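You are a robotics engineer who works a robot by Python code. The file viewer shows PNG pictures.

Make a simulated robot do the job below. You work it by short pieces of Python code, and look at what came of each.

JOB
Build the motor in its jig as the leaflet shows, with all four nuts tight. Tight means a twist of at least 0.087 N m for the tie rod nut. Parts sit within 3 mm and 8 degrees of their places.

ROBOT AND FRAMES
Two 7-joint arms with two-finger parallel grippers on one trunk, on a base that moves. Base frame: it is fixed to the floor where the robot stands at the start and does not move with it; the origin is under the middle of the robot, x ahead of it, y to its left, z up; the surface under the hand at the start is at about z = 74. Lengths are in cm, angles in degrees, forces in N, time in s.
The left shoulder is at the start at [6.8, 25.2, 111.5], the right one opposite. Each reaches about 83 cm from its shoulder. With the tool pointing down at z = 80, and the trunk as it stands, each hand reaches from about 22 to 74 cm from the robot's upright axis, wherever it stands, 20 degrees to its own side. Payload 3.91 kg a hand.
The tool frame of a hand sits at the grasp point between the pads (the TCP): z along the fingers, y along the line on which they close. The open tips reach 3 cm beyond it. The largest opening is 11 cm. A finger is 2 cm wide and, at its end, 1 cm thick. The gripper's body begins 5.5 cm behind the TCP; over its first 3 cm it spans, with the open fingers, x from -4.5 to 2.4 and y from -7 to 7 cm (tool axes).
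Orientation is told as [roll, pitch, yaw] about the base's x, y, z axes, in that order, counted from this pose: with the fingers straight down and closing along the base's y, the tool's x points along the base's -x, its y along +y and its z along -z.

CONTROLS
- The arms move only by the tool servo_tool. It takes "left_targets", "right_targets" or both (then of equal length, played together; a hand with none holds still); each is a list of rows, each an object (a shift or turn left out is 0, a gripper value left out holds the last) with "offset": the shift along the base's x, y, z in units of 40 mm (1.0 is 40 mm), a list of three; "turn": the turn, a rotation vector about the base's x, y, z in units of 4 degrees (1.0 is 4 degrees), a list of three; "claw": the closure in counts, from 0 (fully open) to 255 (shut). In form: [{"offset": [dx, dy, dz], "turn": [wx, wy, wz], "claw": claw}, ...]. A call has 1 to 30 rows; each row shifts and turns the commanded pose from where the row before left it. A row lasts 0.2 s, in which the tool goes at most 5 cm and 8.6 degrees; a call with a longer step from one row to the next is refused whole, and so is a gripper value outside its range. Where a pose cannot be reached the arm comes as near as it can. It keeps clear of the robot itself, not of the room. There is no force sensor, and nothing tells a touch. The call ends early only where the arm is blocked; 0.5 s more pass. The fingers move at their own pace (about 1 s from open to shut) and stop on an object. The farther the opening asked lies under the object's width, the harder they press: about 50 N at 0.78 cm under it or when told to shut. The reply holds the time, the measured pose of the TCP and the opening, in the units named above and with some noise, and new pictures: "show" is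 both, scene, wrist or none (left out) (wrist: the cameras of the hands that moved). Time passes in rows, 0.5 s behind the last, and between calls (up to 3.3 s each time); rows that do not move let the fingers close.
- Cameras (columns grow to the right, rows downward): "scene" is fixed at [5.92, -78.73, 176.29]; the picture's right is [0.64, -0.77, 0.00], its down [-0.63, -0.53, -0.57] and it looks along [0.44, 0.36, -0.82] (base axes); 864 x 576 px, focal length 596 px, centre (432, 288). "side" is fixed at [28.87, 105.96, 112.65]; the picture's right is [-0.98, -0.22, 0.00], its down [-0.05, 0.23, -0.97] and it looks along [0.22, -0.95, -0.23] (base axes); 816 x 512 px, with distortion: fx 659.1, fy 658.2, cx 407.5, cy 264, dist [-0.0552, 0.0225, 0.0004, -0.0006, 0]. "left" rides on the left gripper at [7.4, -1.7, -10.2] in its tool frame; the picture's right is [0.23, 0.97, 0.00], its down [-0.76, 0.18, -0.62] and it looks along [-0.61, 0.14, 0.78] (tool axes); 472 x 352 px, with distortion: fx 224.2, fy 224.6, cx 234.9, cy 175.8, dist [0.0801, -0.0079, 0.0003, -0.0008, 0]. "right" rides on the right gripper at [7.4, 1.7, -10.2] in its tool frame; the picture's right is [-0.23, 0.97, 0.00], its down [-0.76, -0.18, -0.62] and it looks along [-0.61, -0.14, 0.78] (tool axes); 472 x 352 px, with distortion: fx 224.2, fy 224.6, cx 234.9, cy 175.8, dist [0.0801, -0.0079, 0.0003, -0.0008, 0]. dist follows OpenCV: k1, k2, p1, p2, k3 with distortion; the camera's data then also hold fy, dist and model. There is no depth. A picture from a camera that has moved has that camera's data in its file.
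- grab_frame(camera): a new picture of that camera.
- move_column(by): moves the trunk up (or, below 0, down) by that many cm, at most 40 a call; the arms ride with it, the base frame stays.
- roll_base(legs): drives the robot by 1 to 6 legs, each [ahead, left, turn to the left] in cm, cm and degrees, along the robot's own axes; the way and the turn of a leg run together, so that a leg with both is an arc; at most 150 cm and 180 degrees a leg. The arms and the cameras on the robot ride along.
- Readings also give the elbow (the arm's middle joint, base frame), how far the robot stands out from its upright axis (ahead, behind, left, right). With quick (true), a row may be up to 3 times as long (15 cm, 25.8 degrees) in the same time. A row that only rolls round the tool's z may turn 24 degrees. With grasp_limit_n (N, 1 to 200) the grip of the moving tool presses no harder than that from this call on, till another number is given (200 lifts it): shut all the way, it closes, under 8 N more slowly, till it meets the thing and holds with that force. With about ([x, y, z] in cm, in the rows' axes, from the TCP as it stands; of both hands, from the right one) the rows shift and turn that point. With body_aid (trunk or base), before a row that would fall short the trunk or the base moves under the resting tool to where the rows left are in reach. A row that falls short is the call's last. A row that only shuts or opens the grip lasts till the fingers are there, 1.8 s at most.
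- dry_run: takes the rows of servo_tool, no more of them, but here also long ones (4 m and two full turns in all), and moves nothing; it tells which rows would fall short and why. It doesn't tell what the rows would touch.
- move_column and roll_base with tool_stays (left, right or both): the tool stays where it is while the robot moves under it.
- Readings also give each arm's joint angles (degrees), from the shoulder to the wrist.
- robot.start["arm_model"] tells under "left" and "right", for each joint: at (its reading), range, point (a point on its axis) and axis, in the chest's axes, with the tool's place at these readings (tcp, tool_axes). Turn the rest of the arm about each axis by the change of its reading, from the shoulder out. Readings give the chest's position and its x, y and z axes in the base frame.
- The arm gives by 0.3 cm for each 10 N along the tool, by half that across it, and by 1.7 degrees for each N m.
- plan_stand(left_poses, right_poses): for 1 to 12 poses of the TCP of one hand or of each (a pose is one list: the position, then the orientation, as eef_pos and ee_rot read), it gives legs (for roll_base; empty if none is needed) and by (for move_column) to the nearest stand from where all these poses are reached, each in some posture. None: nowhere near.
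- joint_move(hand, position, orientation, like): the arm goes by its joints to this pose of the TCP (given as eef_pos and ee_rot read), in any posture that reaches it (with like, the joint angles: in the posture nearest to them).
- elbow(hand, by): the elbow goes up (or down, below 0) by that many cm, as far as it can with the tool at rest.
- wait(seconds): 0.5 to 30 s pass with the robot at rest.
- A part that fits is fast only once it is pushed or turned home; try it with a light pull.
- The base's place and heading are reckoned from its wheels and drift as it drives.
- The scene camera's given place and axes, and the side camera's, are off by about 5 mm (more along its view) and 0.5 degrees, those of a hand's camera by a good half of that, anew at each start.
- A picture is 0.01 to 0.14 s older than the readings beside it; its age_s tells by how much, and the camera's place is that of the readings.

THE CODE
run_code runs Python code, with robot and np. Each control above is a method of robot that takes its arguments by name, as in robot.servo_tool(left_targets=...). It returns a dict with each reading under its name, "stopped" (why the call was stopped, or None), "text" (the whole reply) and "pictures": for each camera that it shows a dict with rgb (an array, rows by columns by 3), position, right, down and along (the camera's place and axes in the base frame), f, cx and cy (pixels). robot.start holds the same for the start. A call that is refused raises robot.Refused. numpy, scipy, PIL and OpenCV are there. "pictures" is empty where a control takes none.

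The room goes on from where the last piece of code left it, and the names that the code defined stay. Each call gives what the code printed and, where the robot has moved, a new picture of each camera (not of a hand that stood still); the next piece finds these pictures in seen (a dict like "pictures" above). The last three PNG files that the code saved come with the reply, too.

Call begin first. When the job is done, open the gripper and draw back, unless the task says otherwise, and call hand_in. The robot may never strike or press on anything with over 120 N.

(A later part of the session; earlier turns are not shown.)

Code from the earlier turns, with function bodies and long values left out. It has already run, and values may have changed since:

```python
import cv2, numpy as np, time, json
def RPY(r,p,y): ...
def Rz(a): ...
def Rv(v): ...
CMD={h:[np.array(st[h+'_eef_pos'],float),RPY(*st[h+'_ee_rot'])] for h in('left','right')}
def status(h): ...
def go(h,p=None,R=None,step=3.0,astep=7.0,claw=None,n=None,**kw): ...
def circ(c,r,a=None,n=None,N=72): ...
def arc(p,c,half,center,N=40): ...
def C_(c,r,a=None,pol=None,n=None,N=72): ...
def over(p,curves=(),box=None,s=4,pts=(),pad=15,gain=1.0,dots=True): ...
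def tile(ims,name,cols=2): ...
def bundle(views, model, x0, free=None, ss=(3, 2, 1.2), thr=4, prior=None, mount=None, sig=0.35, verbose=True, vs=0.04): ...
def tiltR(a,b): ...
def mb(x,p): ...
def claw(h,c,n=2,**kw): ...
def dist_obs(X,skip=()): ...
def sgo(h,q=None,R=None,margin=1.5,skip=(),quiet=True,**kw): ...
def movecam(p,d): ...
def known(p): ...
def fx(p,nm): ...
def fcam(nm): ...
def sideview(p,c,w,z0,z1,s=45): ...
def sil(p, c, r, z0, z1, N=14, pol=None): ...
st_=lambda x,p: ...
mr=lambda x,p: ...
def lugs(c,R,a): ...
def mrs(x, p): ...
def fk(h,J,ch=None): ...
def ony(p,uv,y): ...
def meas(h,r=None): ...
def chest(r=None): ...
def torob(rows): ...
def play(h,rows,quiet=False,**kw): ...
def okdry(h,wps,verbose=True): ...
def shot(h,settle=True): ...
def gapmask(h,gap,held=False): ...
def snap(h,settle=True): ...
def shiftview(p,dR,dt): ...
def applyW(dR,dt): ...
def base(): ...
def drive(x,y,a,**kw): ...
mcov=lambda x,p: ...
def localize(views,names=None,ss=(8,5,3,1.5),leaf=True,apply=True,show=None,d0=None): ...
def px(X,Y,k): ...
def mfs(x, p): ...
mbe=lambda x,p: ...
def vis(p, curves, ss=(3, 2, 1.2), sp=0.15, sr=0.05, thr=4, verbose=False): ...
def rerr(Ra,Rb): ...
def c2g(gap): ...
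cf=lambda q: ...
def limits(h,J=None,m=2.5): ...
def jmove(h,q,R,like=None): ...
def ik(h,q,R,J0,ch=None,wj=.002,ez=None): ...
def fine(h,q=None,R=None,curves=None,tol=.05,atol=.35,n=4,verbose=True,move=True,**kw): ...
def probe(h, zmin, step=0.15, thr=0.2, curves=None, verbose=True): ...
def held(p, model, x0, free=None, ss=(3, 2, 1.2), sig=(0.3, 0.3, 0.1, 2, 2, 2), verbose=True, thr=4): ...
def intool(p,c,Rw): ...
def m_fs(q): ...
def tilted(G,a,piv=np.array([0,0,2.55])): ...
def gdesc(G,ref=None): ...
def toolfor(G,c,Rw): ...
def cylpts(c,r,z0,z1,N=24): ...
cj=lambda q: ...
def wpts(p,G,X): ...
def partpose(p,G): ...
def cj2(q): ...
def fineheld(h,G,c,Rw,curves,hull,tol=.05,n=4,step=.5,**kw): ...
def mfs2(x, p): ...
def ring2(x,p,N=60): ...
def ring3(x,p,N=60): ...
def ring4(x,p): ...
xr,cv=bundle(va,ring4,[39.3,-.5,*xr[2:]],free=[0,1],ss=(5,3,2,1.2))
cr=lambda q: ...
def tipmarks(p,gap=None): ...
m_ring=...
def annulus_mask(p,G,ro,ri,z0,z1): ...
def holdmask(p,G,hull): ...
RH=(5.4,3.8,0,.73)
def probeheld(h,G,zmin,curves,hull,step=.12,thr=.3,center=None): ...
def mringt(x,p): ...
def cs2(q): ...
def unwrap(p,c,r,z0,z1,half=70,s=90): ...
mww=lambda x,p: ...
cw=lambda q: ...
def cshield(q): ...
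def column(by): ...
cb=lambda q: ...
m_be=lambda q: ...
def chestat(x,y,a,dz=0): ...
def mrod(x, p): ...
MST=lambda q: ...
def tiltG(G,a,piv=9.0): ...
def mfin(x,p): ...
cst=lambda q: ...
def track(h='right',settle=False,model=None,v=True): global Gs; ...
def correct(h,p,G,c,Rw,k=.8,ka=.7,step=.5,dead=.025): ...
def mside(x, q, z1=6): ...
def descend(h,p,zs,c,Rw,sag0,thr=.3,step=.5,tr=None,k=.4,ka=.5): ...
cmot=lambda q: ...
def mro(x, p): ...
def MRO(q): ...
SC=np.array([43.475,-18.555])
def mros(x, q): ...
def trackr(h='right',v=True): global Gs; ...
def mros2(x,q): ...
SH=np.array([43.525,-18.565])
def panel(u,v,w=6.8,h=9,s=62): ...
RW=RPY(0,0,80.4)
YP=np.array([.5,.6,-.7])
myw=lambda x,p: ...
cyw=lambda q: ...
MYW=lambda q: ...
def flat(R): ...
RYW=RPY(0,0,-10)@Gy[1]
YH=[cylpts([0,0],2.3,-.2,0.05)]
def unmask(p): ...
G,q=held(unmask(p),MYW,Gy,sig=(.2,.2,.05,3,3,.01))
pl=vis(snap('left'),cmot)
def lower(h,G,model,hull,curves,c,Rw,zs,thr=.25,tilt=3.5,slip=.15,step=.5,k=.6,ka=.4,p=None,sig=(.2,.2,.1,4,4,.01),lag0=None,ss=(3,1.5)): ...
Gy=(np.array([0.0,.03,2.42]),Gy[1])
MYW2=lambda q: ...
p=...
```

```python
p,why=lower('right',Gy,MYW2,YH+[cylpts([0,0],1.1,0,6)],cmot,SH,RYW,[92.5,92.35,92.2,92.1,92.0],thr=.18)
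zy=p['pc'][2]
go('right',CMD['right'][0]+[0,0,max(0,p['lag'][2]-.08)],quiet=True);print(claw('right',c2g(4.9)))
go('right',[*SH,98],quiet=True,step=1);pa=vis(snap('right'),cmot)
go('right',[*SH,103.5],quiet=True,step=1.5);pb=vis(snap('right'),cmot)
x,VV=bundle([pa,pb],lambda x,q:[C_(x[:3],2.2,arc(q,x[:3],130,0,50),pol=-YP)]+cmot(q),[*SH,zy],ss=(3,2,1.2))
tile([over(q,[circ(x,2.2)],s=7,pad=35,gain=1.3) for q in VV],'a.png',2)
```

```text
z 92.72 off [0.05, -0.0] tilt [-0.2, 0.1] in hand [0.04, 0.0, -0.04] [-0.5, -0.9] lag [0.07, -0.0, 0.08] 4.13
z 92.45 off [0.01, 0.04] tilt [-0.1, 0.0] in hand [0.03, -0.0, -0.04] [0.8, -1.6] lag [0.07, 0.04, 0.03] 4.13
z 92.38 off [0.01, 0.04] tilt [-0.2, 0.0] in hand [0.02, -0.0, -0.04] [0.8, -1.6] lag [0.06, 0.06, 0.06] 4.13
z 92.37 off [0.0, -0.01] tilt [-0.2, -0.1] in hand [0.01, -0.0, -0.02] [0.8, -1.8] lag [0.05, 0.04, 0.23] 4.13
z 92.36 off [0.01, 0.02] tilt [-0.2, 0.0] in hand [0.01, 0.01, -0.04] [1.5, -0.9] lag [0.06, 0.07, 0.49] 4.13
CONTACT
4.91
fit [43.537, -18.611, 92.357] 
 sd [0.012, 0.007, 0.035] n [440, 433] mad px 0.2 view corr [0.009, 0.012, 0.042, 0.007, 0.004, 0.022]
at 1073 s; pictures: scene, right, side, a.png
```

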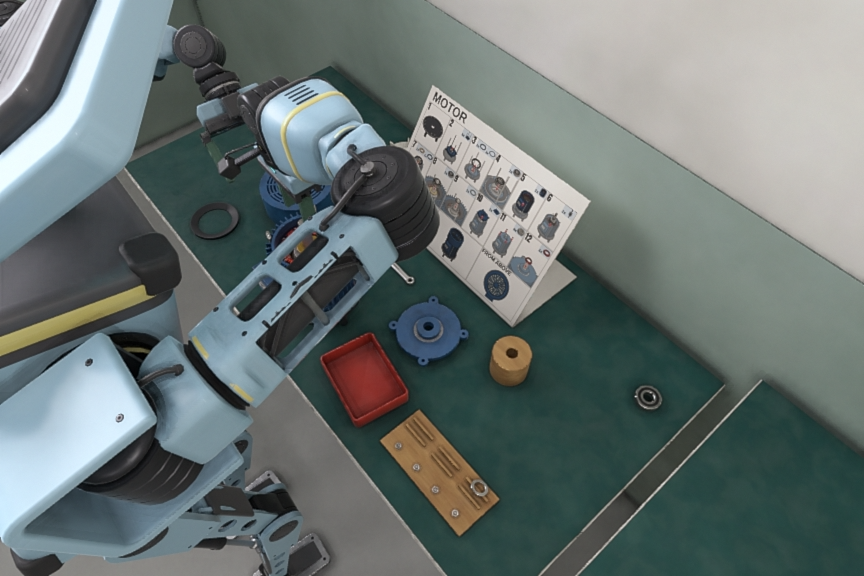

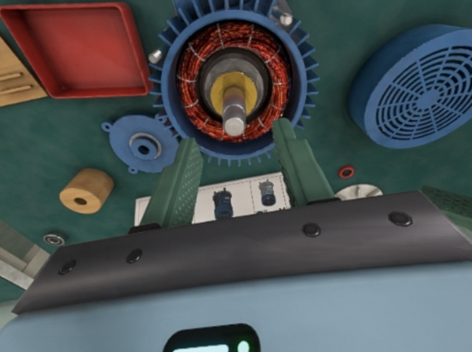

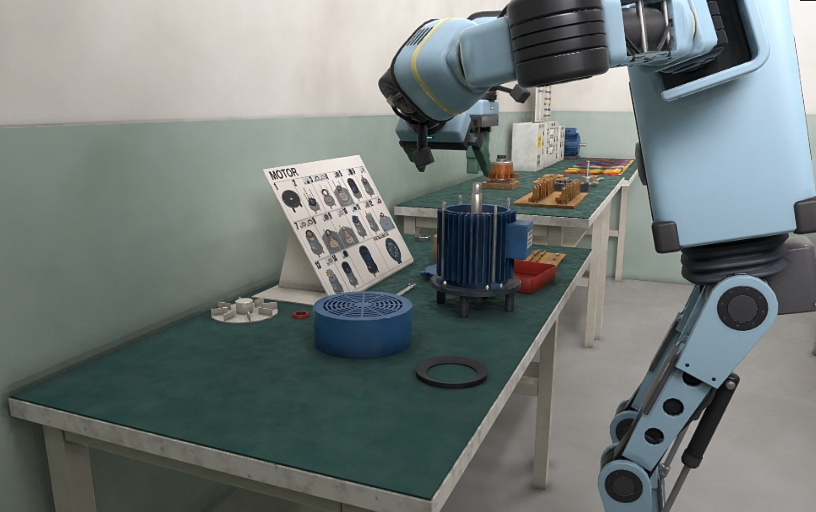

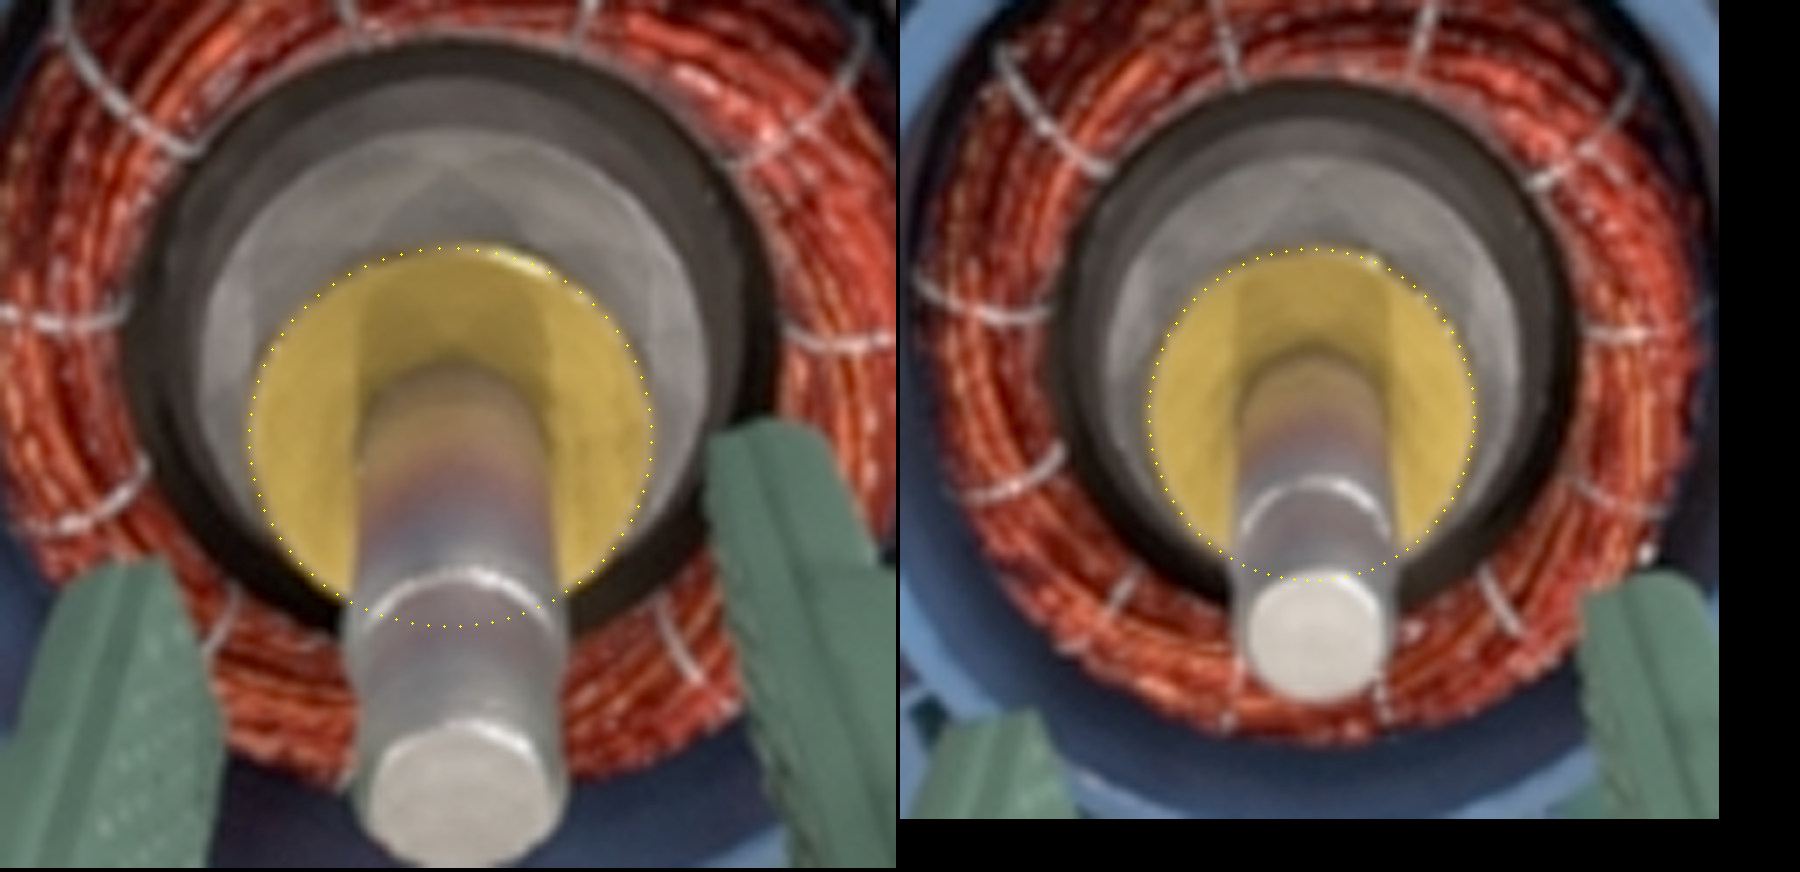

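```python
sgo('right',[44,-45,103.5],[0,0,-10]);claw('right',c2g(7),grasp_limit_n=200)
claw('left',c2g(4.5))
sgo('left',[48,4,102],[0,-25,-60]);sgo('left',[45,15,95],[0,-5,-20]);VA=[snap('left')]
RA=RPY(0,0,-14.6)
sgo('left',[42.7,15.6,87],[0,0,-50]);VA.append(snap('left'))
sgo('left',[42.7,15.6,82],RA);VA.append(snap('left'));status('left')
print(xr,RH)
xA,VA=bundle(VA,ring4,[42.7,15.6,74.75,xr[3],xr[4],74.25],free=[0,1,2,5],ss=(8,4,2,1.2))
tile([over(p,ring4(xA,p),s=4,pad=25,gain=1.4) for p in VA],'a.png',3)
```

```text
left pos [42.39 15.74 81.95] rpy [  0.    0.1 -14.7] gap 4.53 err [-0.31  0.14 -0.05] [0.03 0.1  0.03] J [70.9, 81.2, -97.2, 115.6, 65.5, -57.4, 38.0] t 1086.3
[39.46 -0.55 74.75  5.4   3.83 74.24] (5.4, 3.8, 0, 0.73)
fit [42.639, 15.61, 74.687, 5.401, 3.834, 74.204] 
 sd [0.024, 0.024, 0.028, 0.029] n [89, 126, 103] mad px 0.19 view corr [0.035, 0.031, 0.026, 0.006, 0.008, 0.0]
at 1086 s; pictures: scene, right, left, side
```

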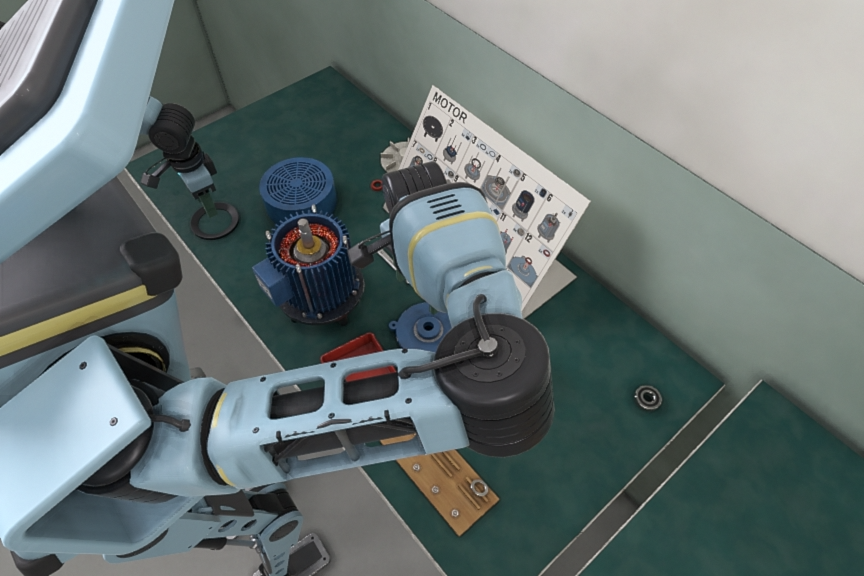

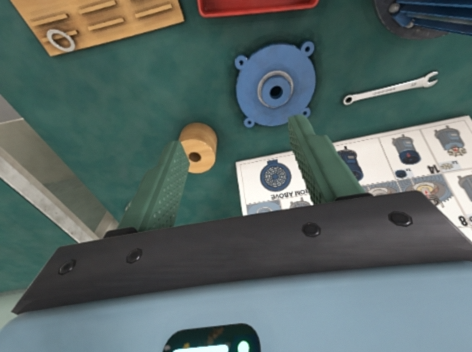

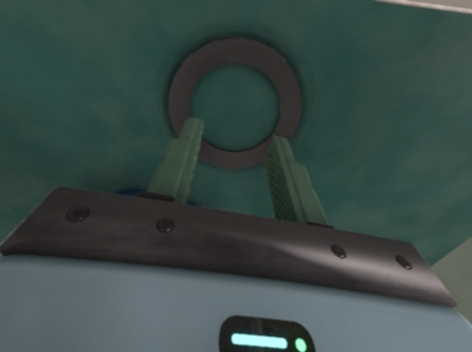

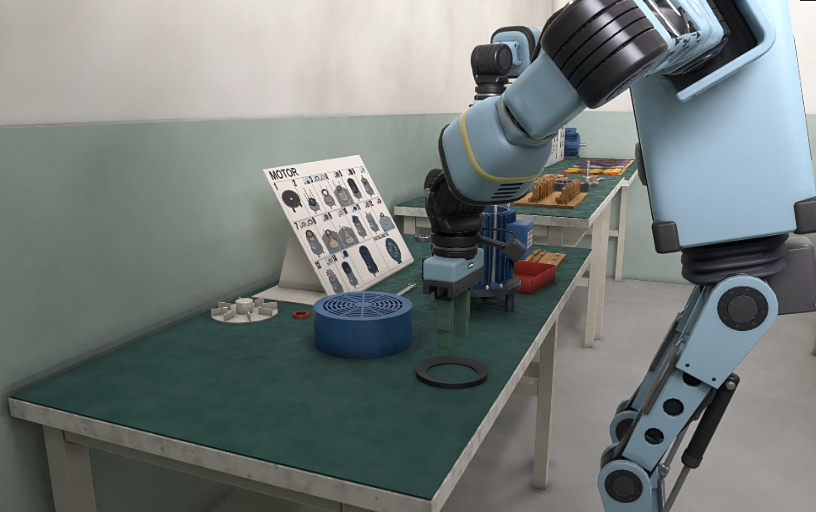

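```python
cA=lambda q:ring4(xA,q)
p=fine('left',[*xA[:2],78.2],RA,curves=cA,step=1)
p=fine('left',[*xA[:2],77.45],RA,curves=cA,step=.5)
p,hit=probe('left',76.6,step=.12,thr=.17)
zt=p['T'][2];print('table touch at TCP z',zt,hit)
go('left',[CMD['left'][0][0],CMD['left'][0][1],zt+.12],quiet=True);status('left')
p0=vis(snap('left'),cA)
print(claw('left',c2g(5.0)));print(claw('left',c2g(6.5),n=4,grasp_limit_n=20))
p=snap('left');G0=intool(p0,[*xA[:2],xA[2]-.73],np.eye(3));G,q=held(p,m_ring,G0,sig=(.3,.3,.1,1,1,.01));gdesc(G)
go('left',CMD['left'][0]+[0,0,1.5],step=.4,quiet=True);go('left',CMD['left'][0]+[0,0,3],step=1,quiet=True)
p=snap('left');Ga,q=held(p,m_ring,G,sig=(.3,.3,.2,3,3,.01));gdesc(Ga);print(p['gap'])
tile([over(q,m_ring(q),s=5,pad=25,gain=1.5)],'a.png',1)
```

```text
fine left [42.64 15.61 78.2 ] err [0.09, -0.029, 0.001] [ 0.09  0.07 -0.02] it 4 mad 0.32 n 81 [67.2, 76.9, -98.2, 109.9, 63.2, -53.1, 38.8] [26.46, 33.23, 116.77]
fine left [42.64 15.61 77.45] err [0.003, 0.034, 0.041] [ 0.    0.12 -0.07] it 0 mad 0.27 n 74 [66.5, 76.2, -98.4, 108.9, 62.7, -52.2, 38.9] [26.54, 32.72, 116.3]
  z cmd 77.37 meas 77.47 [-0.04 -0.02  0.1 ] [ 0.03  0.09 -0.02]
  z cmd 77.25 meas 77.33 [0.01 0.03 0.08] [-0.02  0.07  0.01]
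  z cmd 77.13 meas 77.05 [-0.02 -0.   -0.08] [-0.02  0.12 -0.02]
  z cmd 77.01 meas 77.01 [-0.02 -0.   -0.  ] [-0.02  0.06  0.03]
  z cmd 76.89 meas 77.03 [-0.01 -0.    0.14] [ 0.02  0.05 -0.03]
  z cmd 76.77 meas 77.03 [-0.01 -0.    0.26] [ 0.01 -0.01 -0.03]
table touch at TCP z 77.0308704450886 True
left pos [42.47 15.48 77.18] rpy [  0.    0.1 -14.8] gap 4.53 err [-0.17 -0.16  0.03] [ 0.03  0.1  -0.07] J [66.0, 75.7, -98.3, 108.6, 62.2, -51.9, 39.3] t 1096.0
5.0
5.41
held t [0.006, -0.024, 3.213] rot vs nominal [-0.27  2.78 -0.  ] n 72 mad 0.18
  t [0.006, -0.024, 3.213] axis in tool [-2.54, 0.93] lug az 165.35
held t [0.077, 0.062, 3.147] rot vs nominal [-1.85  0.15  0.  ] n 29 mad 0.13
  t [0.077, 0.062, 3.147] axis in tool [-2.21, 2.76] lug az 165.35
5.41
at 1107 s; pictures: scene, left, side, a.png
```

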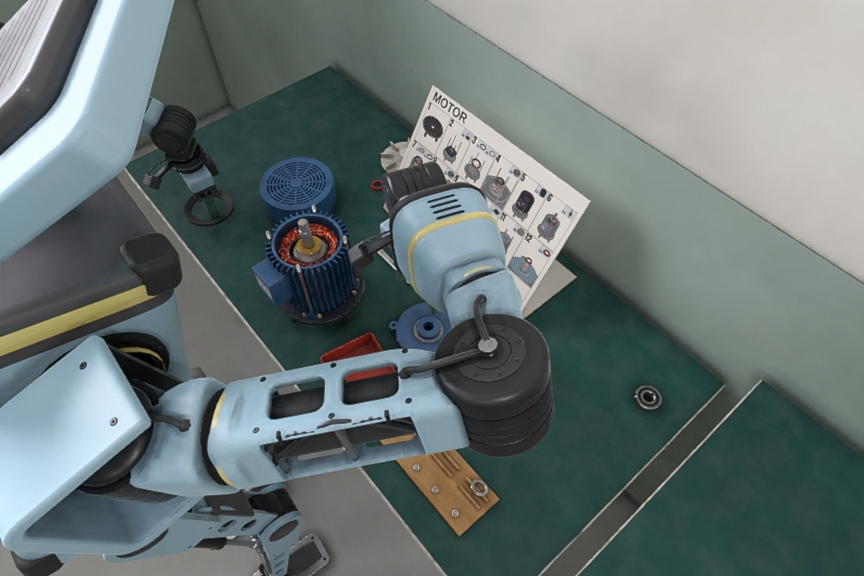

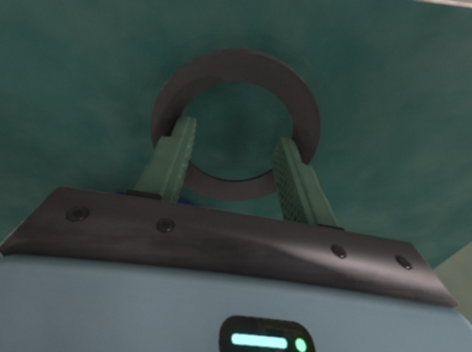

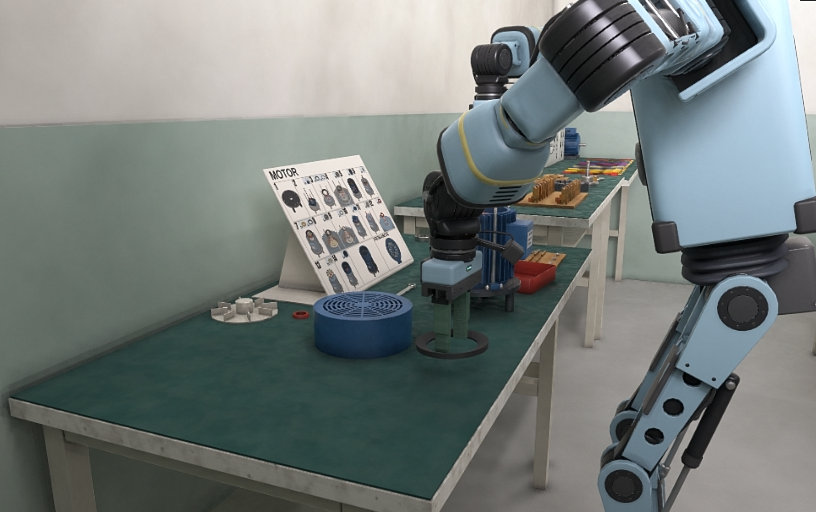

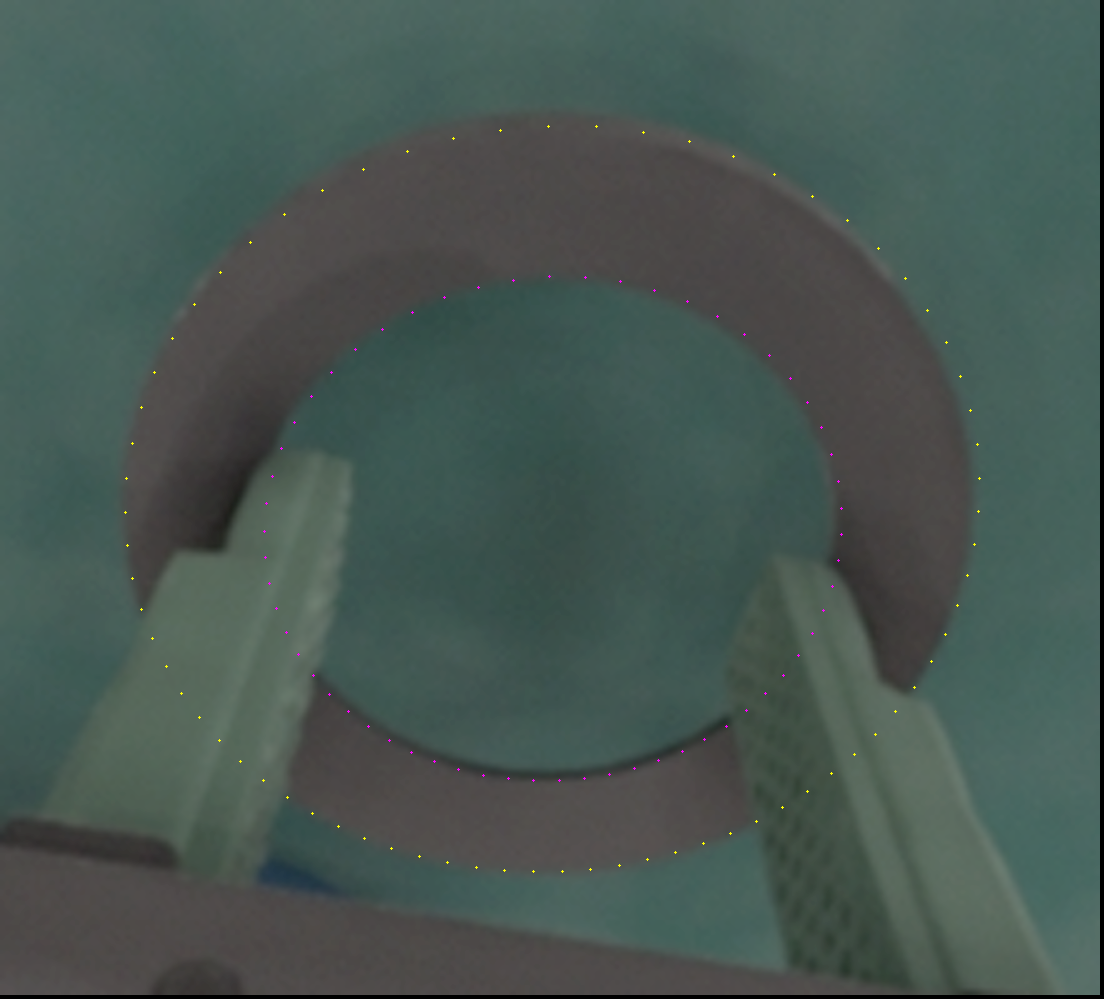

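```python
GP=np.array([-.9,.9,.3])
m_ring2=lambda q:[C_([0,0,.73],5.4,N=90,pol=GP),C_([0,0,.23],3.834,arc(q,np.zeros(3),80,0,30),pol=-GP)]
Gn=(np.array([0,0,3.15]),RA.T@flat(RA@G0[1]))
p=snap('left');Ga,q=held(p,m_ring2,Gn,sig=(.3,.3,.15,3,3,.01),ss=(5,3,1.5),thr=3);gdesc(Ga)
f=fcam('side');p['pc'],p['pR']=partpose(p,Ga)
tile([over(q,m_ring2(q),s=4,pad=25,gain=1.5),over(f,[wpts(p,Ga,circ([0,0,.73],5.4))],s=8,pad=15,gain=1.3)],'a.png',2)
```

```text
held t [0.006, -0.01, 3.183] rot vs nominal [-0.28  2.32 -0.  ] n 78 mad 0.16
  t [0.006, -0.01, 3.183] axis in tool [-2.17, 0.85] lug az 165.35
at 1110 s; pictures: scene, side, a.png
```

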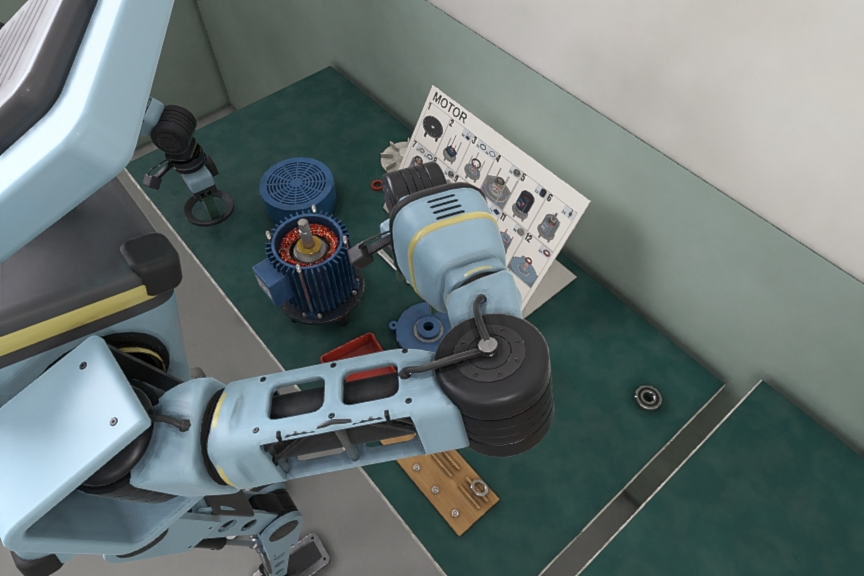

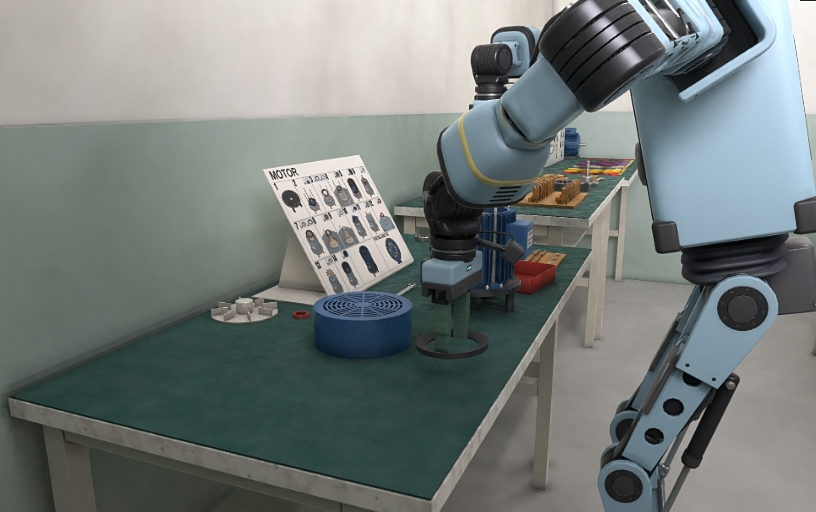

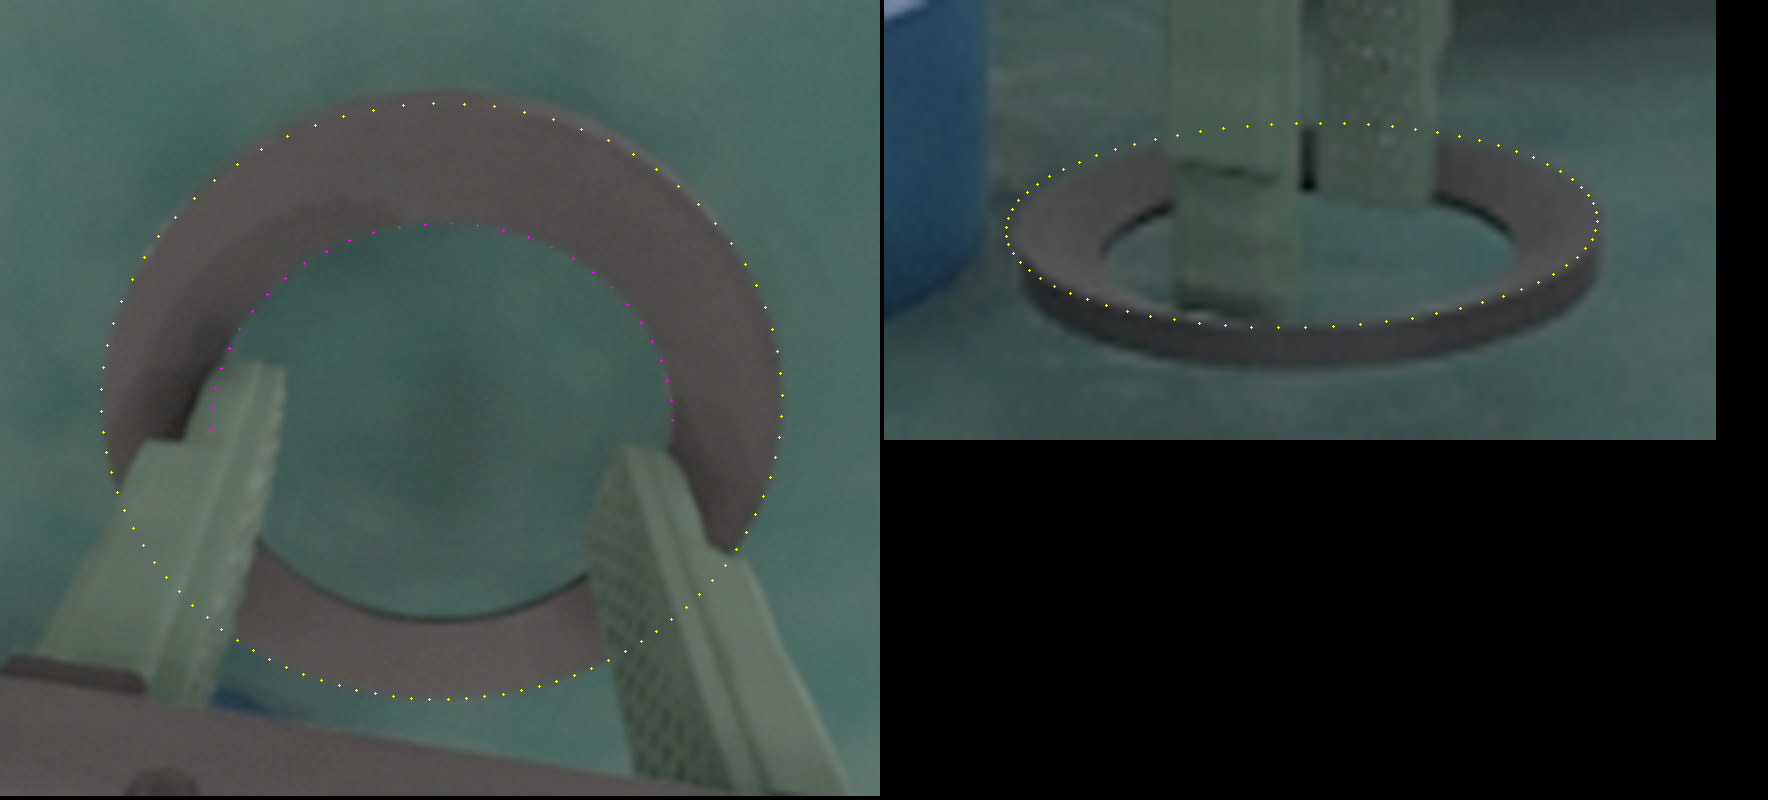

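```python
Z0=np.zeros(3)
m_ring3=lambda q:[C_([0,0,.73],5.4,arc(q,Z0,125,180,60),pol=None),C_([0,0,0.02],5.38,arc(q,Z0,35,0,20),pol=None),C_([0,0,.23],3.834,arc(q,Z0,80,0,30),pol=None)]
Ga,q=held(p,m_ring3,Gn,sig=(.3,.3,.1,3,3,.01),ss=(3,1.5),thr=3);gdesc(Ga)
Ga=(np.array([Ga[0][0],Ga[0][1],Ga[0][2]]),Gn[1]);RAW=RA@Ga[1]
sgo('left',[46,12,103.3],RA,step=2);sgo('left',[48,-3,103.3],RA,step=2);sgo('left',[*SC,103.3],RA,step=2);status('left')
p=fineheld('left',Ga,[*SC,96.2],RAW,cmot,RH,tol=.05,step=1)
G,q=held(unmask(p),m_ring3,Ga,sig=(.3,.3,.1,3,3,.01),ss=(3,1.5),thr=3);gdesc(G)
tile([over(p,[wpts(p,Ga,circ([0,0,.73],5.4))]+cmot(p),box=(110,0,370,220),s=5,gain=1.3)],'a.png',1)
```

```text
held t [0.024, -0.004, 3.187] rot vs nominal [-0.48  2.11 -0.  ] n 82 mad 0.28
  t [0.024, -0.004, 3.187] axis in tool [-1.92, 1.0] lug az 165.35
left pos [ 43.45 -18.64 103.32] rpy [ -0.1   0.1 -14.7] gap 5.39 err [-0.03 -0.08  0.02] [-0.07  0.12  0.03] J [95.3, 30.6, -82.7, 118.5, 85.0, -96.1, 83.1] t 1119.4
part at [43.488, -18.569, 96.275] err [0.013, -0.014, 0.075] [ 0.01  0.16 -0.1 ] it 0 d [ 0.04  0.04 -0.01] mad 0.28 n 338  [91.4, 30.9, -85.4, 117.8, 79.9, -93.3, 82.2]
held t [0.047, -0.019, 3.143] rot vs nominal [0.04 3.   0.  ] n 79 mad 0.34
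  t [0.047, -0.019, 3.143] axis in tool [-2.91, 0.72] lug az 165.34
at 1121 s; pictures: scene, left, side, a.png
```

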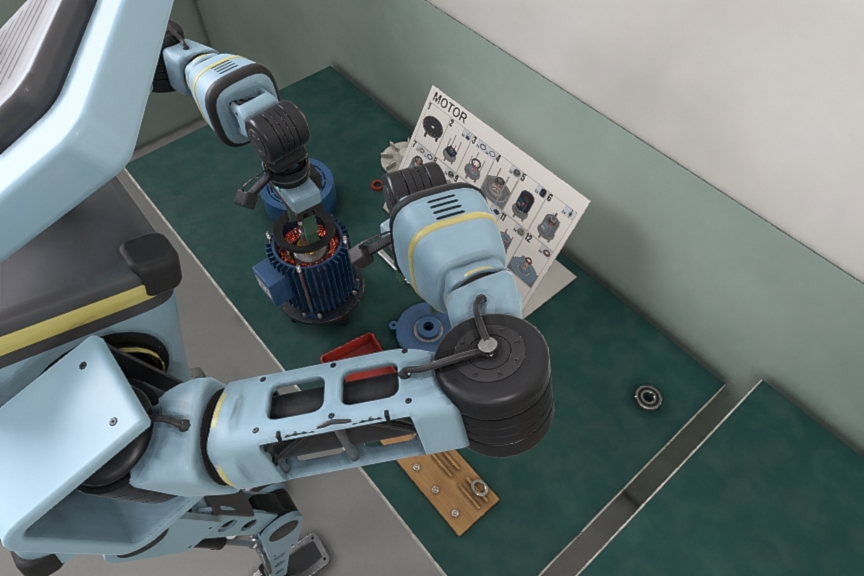

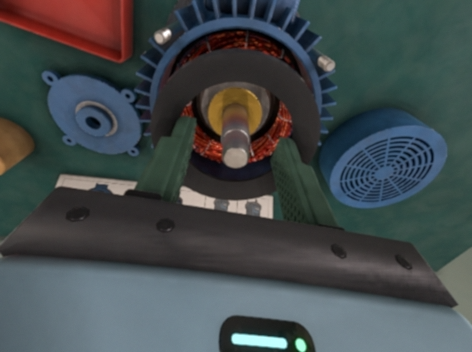

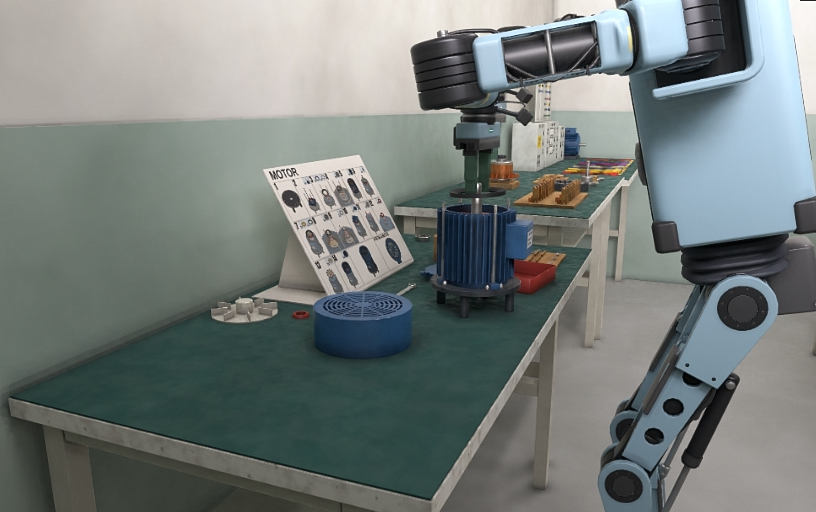

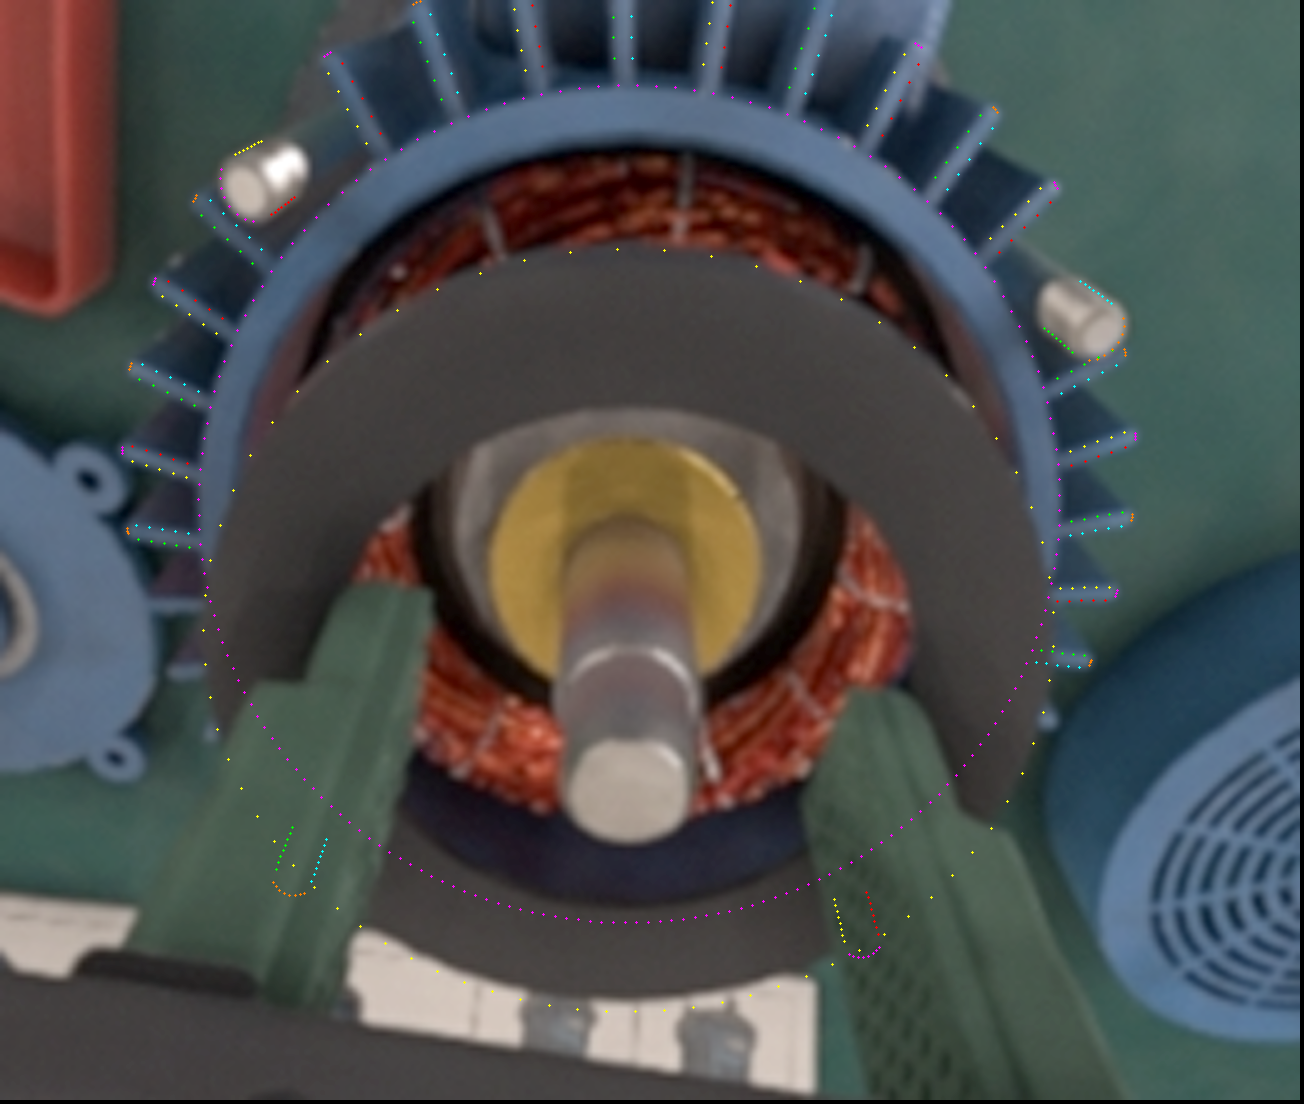

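```python
p,why=lower('left',Ga,m_ring3,RH,cmot,SC,RAW,[94.8,93.8,93.2,92.8,92.55,92.35,92.15,91.95,91.75,91.55,91.35],thr=.2,tilt=8,slip=.25,sig=(.3,.3,.1,3,3,.01))
tile([over(p,[wpts(p,Ga,circ([0,0,.73],5.4))],box=(110,0,370,220),s=5,gain=1.5)],'a.png',1)
```

```text
z 96.28 off [0.02, -0.01] tilt [0.2, 0.0] in hand [0.02, -0.02, -0.04] [0.7, 2.9] lag [0.02, -0.0, 0.0] 5.39
z 94.75 off [0.09, -0.06] tilt [0.2, -0.0] in hand [0.03, -0.03, -0.06] [1.3, 2.9] lag [0.1, -0.05, -0.05] 5.39
z 93.74 off [0.06, -0.05] tilt [0.2, -0.1] in hand [-0.01, -0.0, -0.1] [0.6, 0.6] lag [0.13, -0.08, -0.11] 5.39
z 93.19 off [-0.02, 0.0] tilt [0.1, -0.0] in hand [-0.03, 0.0, -0.13] [0.7, -1.6] lag [0.08, -0.05, -0.12] 5.39
z 92.82 off [0.01, -0.05] tilt [0.2, -0.0] in hand [0.01, -0.01, -0.06] [0.8, 2.5] lag [0.1, -0.1, -0.1] 5.39
z 92.59 off [0.0, -0.03] tilt [0.2, -0.0] in hand [0.01, -0.01, -0.06] [0.8, 2.5] lag [0.1, -0.11, -0.06] 5.39
z 92.38 off [0.06, 0.07] tilt [-0.1, -0.1] in hand [0.01, -0.01, -0.06] [0.9, 2.5] lag [0.15, -0.04, -0.03] 5.39
z 92.33 off [0.07, 0.05] tilt [-0.6, -0.1] in hand [0.01, -0.0, -0.04] [0.8, 2.4] lag [0.16, -0.01, 0.16] 5.39
CONTACT
at 1141 s; pictures: scene, left, side, a.png
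```

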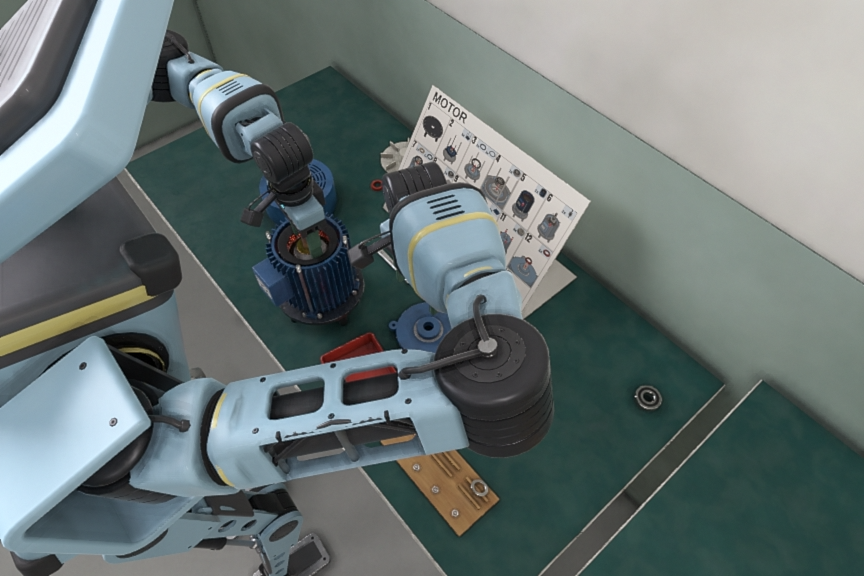

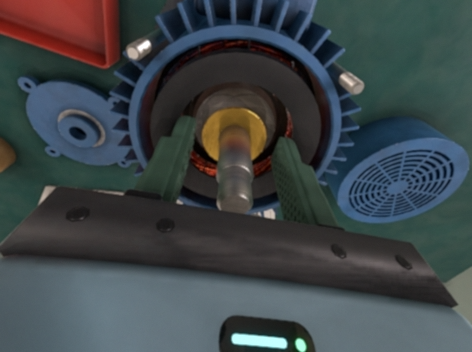

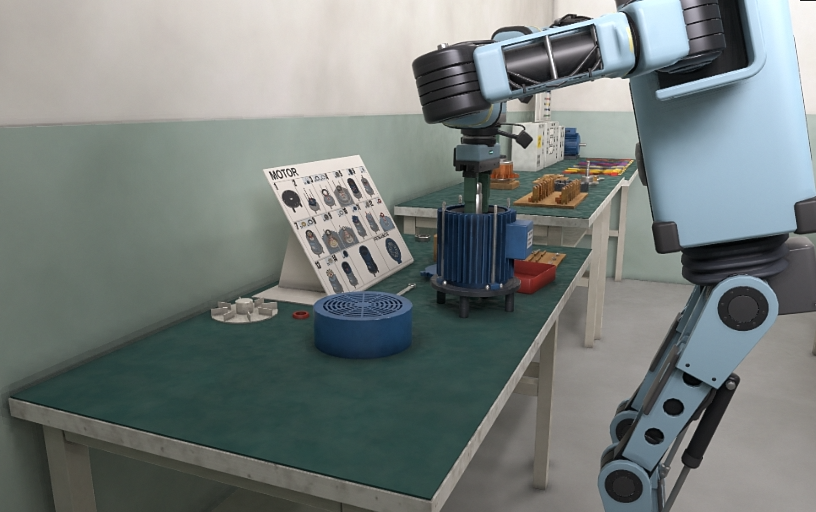

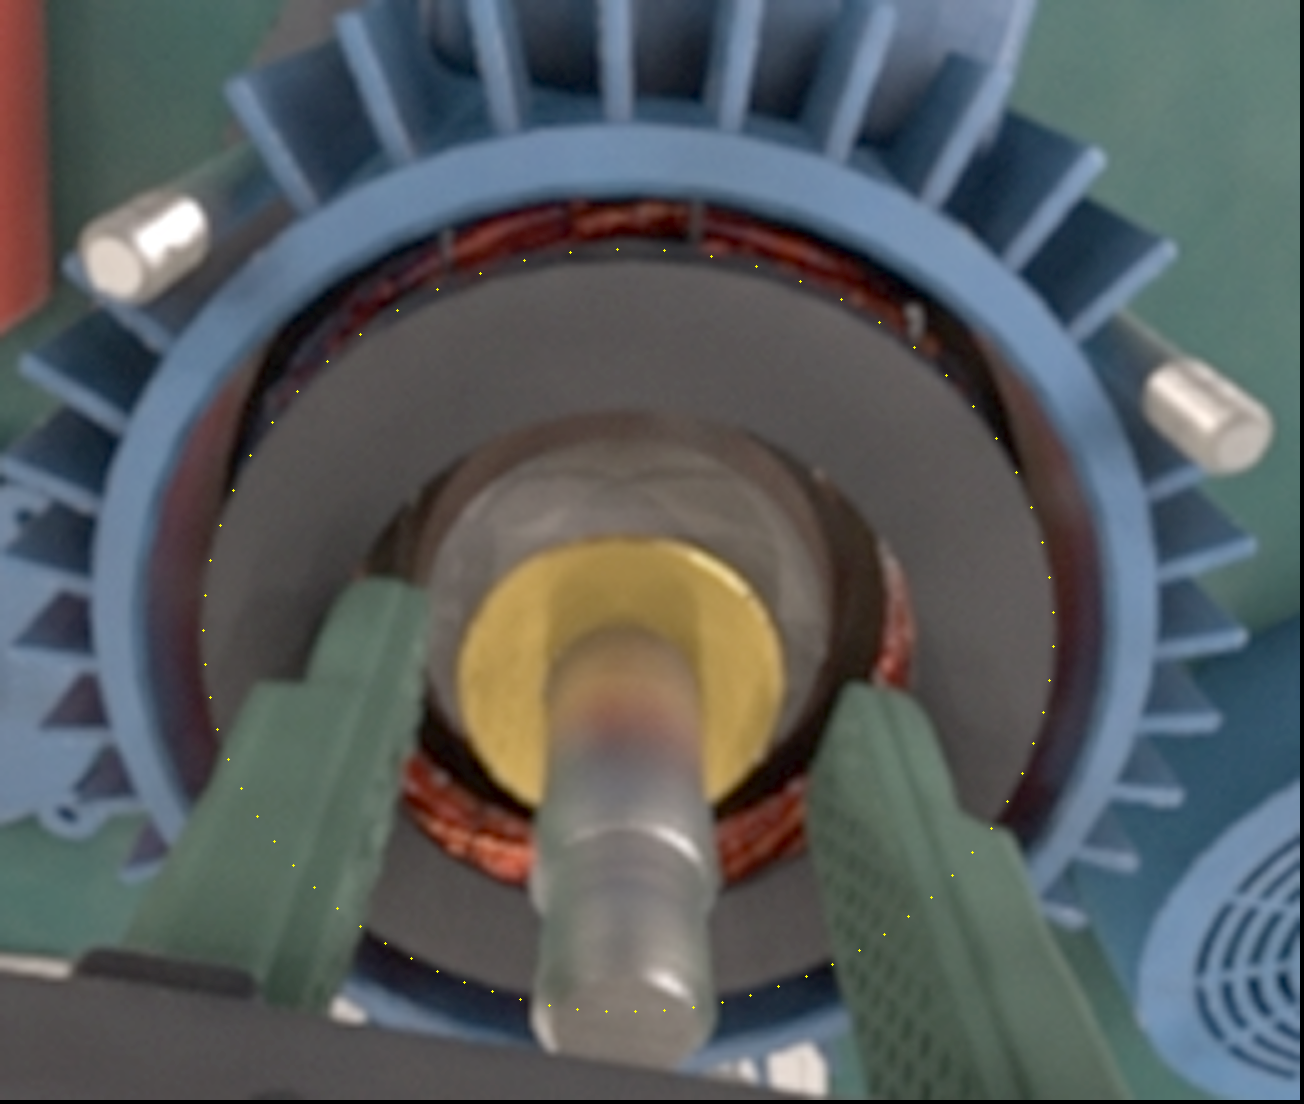

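```python
go('left',CMD['left'][0]+[-.04,-.03,.1],quiet=True);print(claw('left',c2g(4.9),n=3))
go('left',[*SC,98.5],RA,quiet=True,step=.8);pa=vis(snap('left'),cmot)
go('left',[*SC,103.5],RA,quiet=True,step=1.5);pb=vis(snap('left'),cmot)
sgo('left',[*SC,103.5],[0,0,-80]);pc_=vis(snap('left'),cmot)
def mra(x,q):
    Rp=Rv([-x[4],x[3],0]);c=np.array(x[:3])
    return [C_(c+.73*Rp[:,2],5.4,arc(q,c,120,180,60),n=Rp,pol=None),C_(c+.23*Rp[:,2],3.834,arc(q,c,80,0,30),n=Rp,pol=None)]
x,VV=bundle([pa,pb,pc_],lambda x,q:mra(x,q)+cmot(q),[*SC,92.1,0,0],ss=(3,2,1.2))
tile([over(q,mra(x,q),s=4,pad=25,gain=1.5) for q in VV],'a.png',2)
```

```text
4.94
fit [43.44, -18.523, 92.209, 0.663, 0.156] 
 sd [0.005, 0.005, 0.013, 0.182, 0.222] n [462, 473, 458] mad px 0.238 view corr [0.027, 0.03, 0.048, 0.003, 0.013, 0.007]
at 1151 s; pictures: scene, left, side, a.png
```

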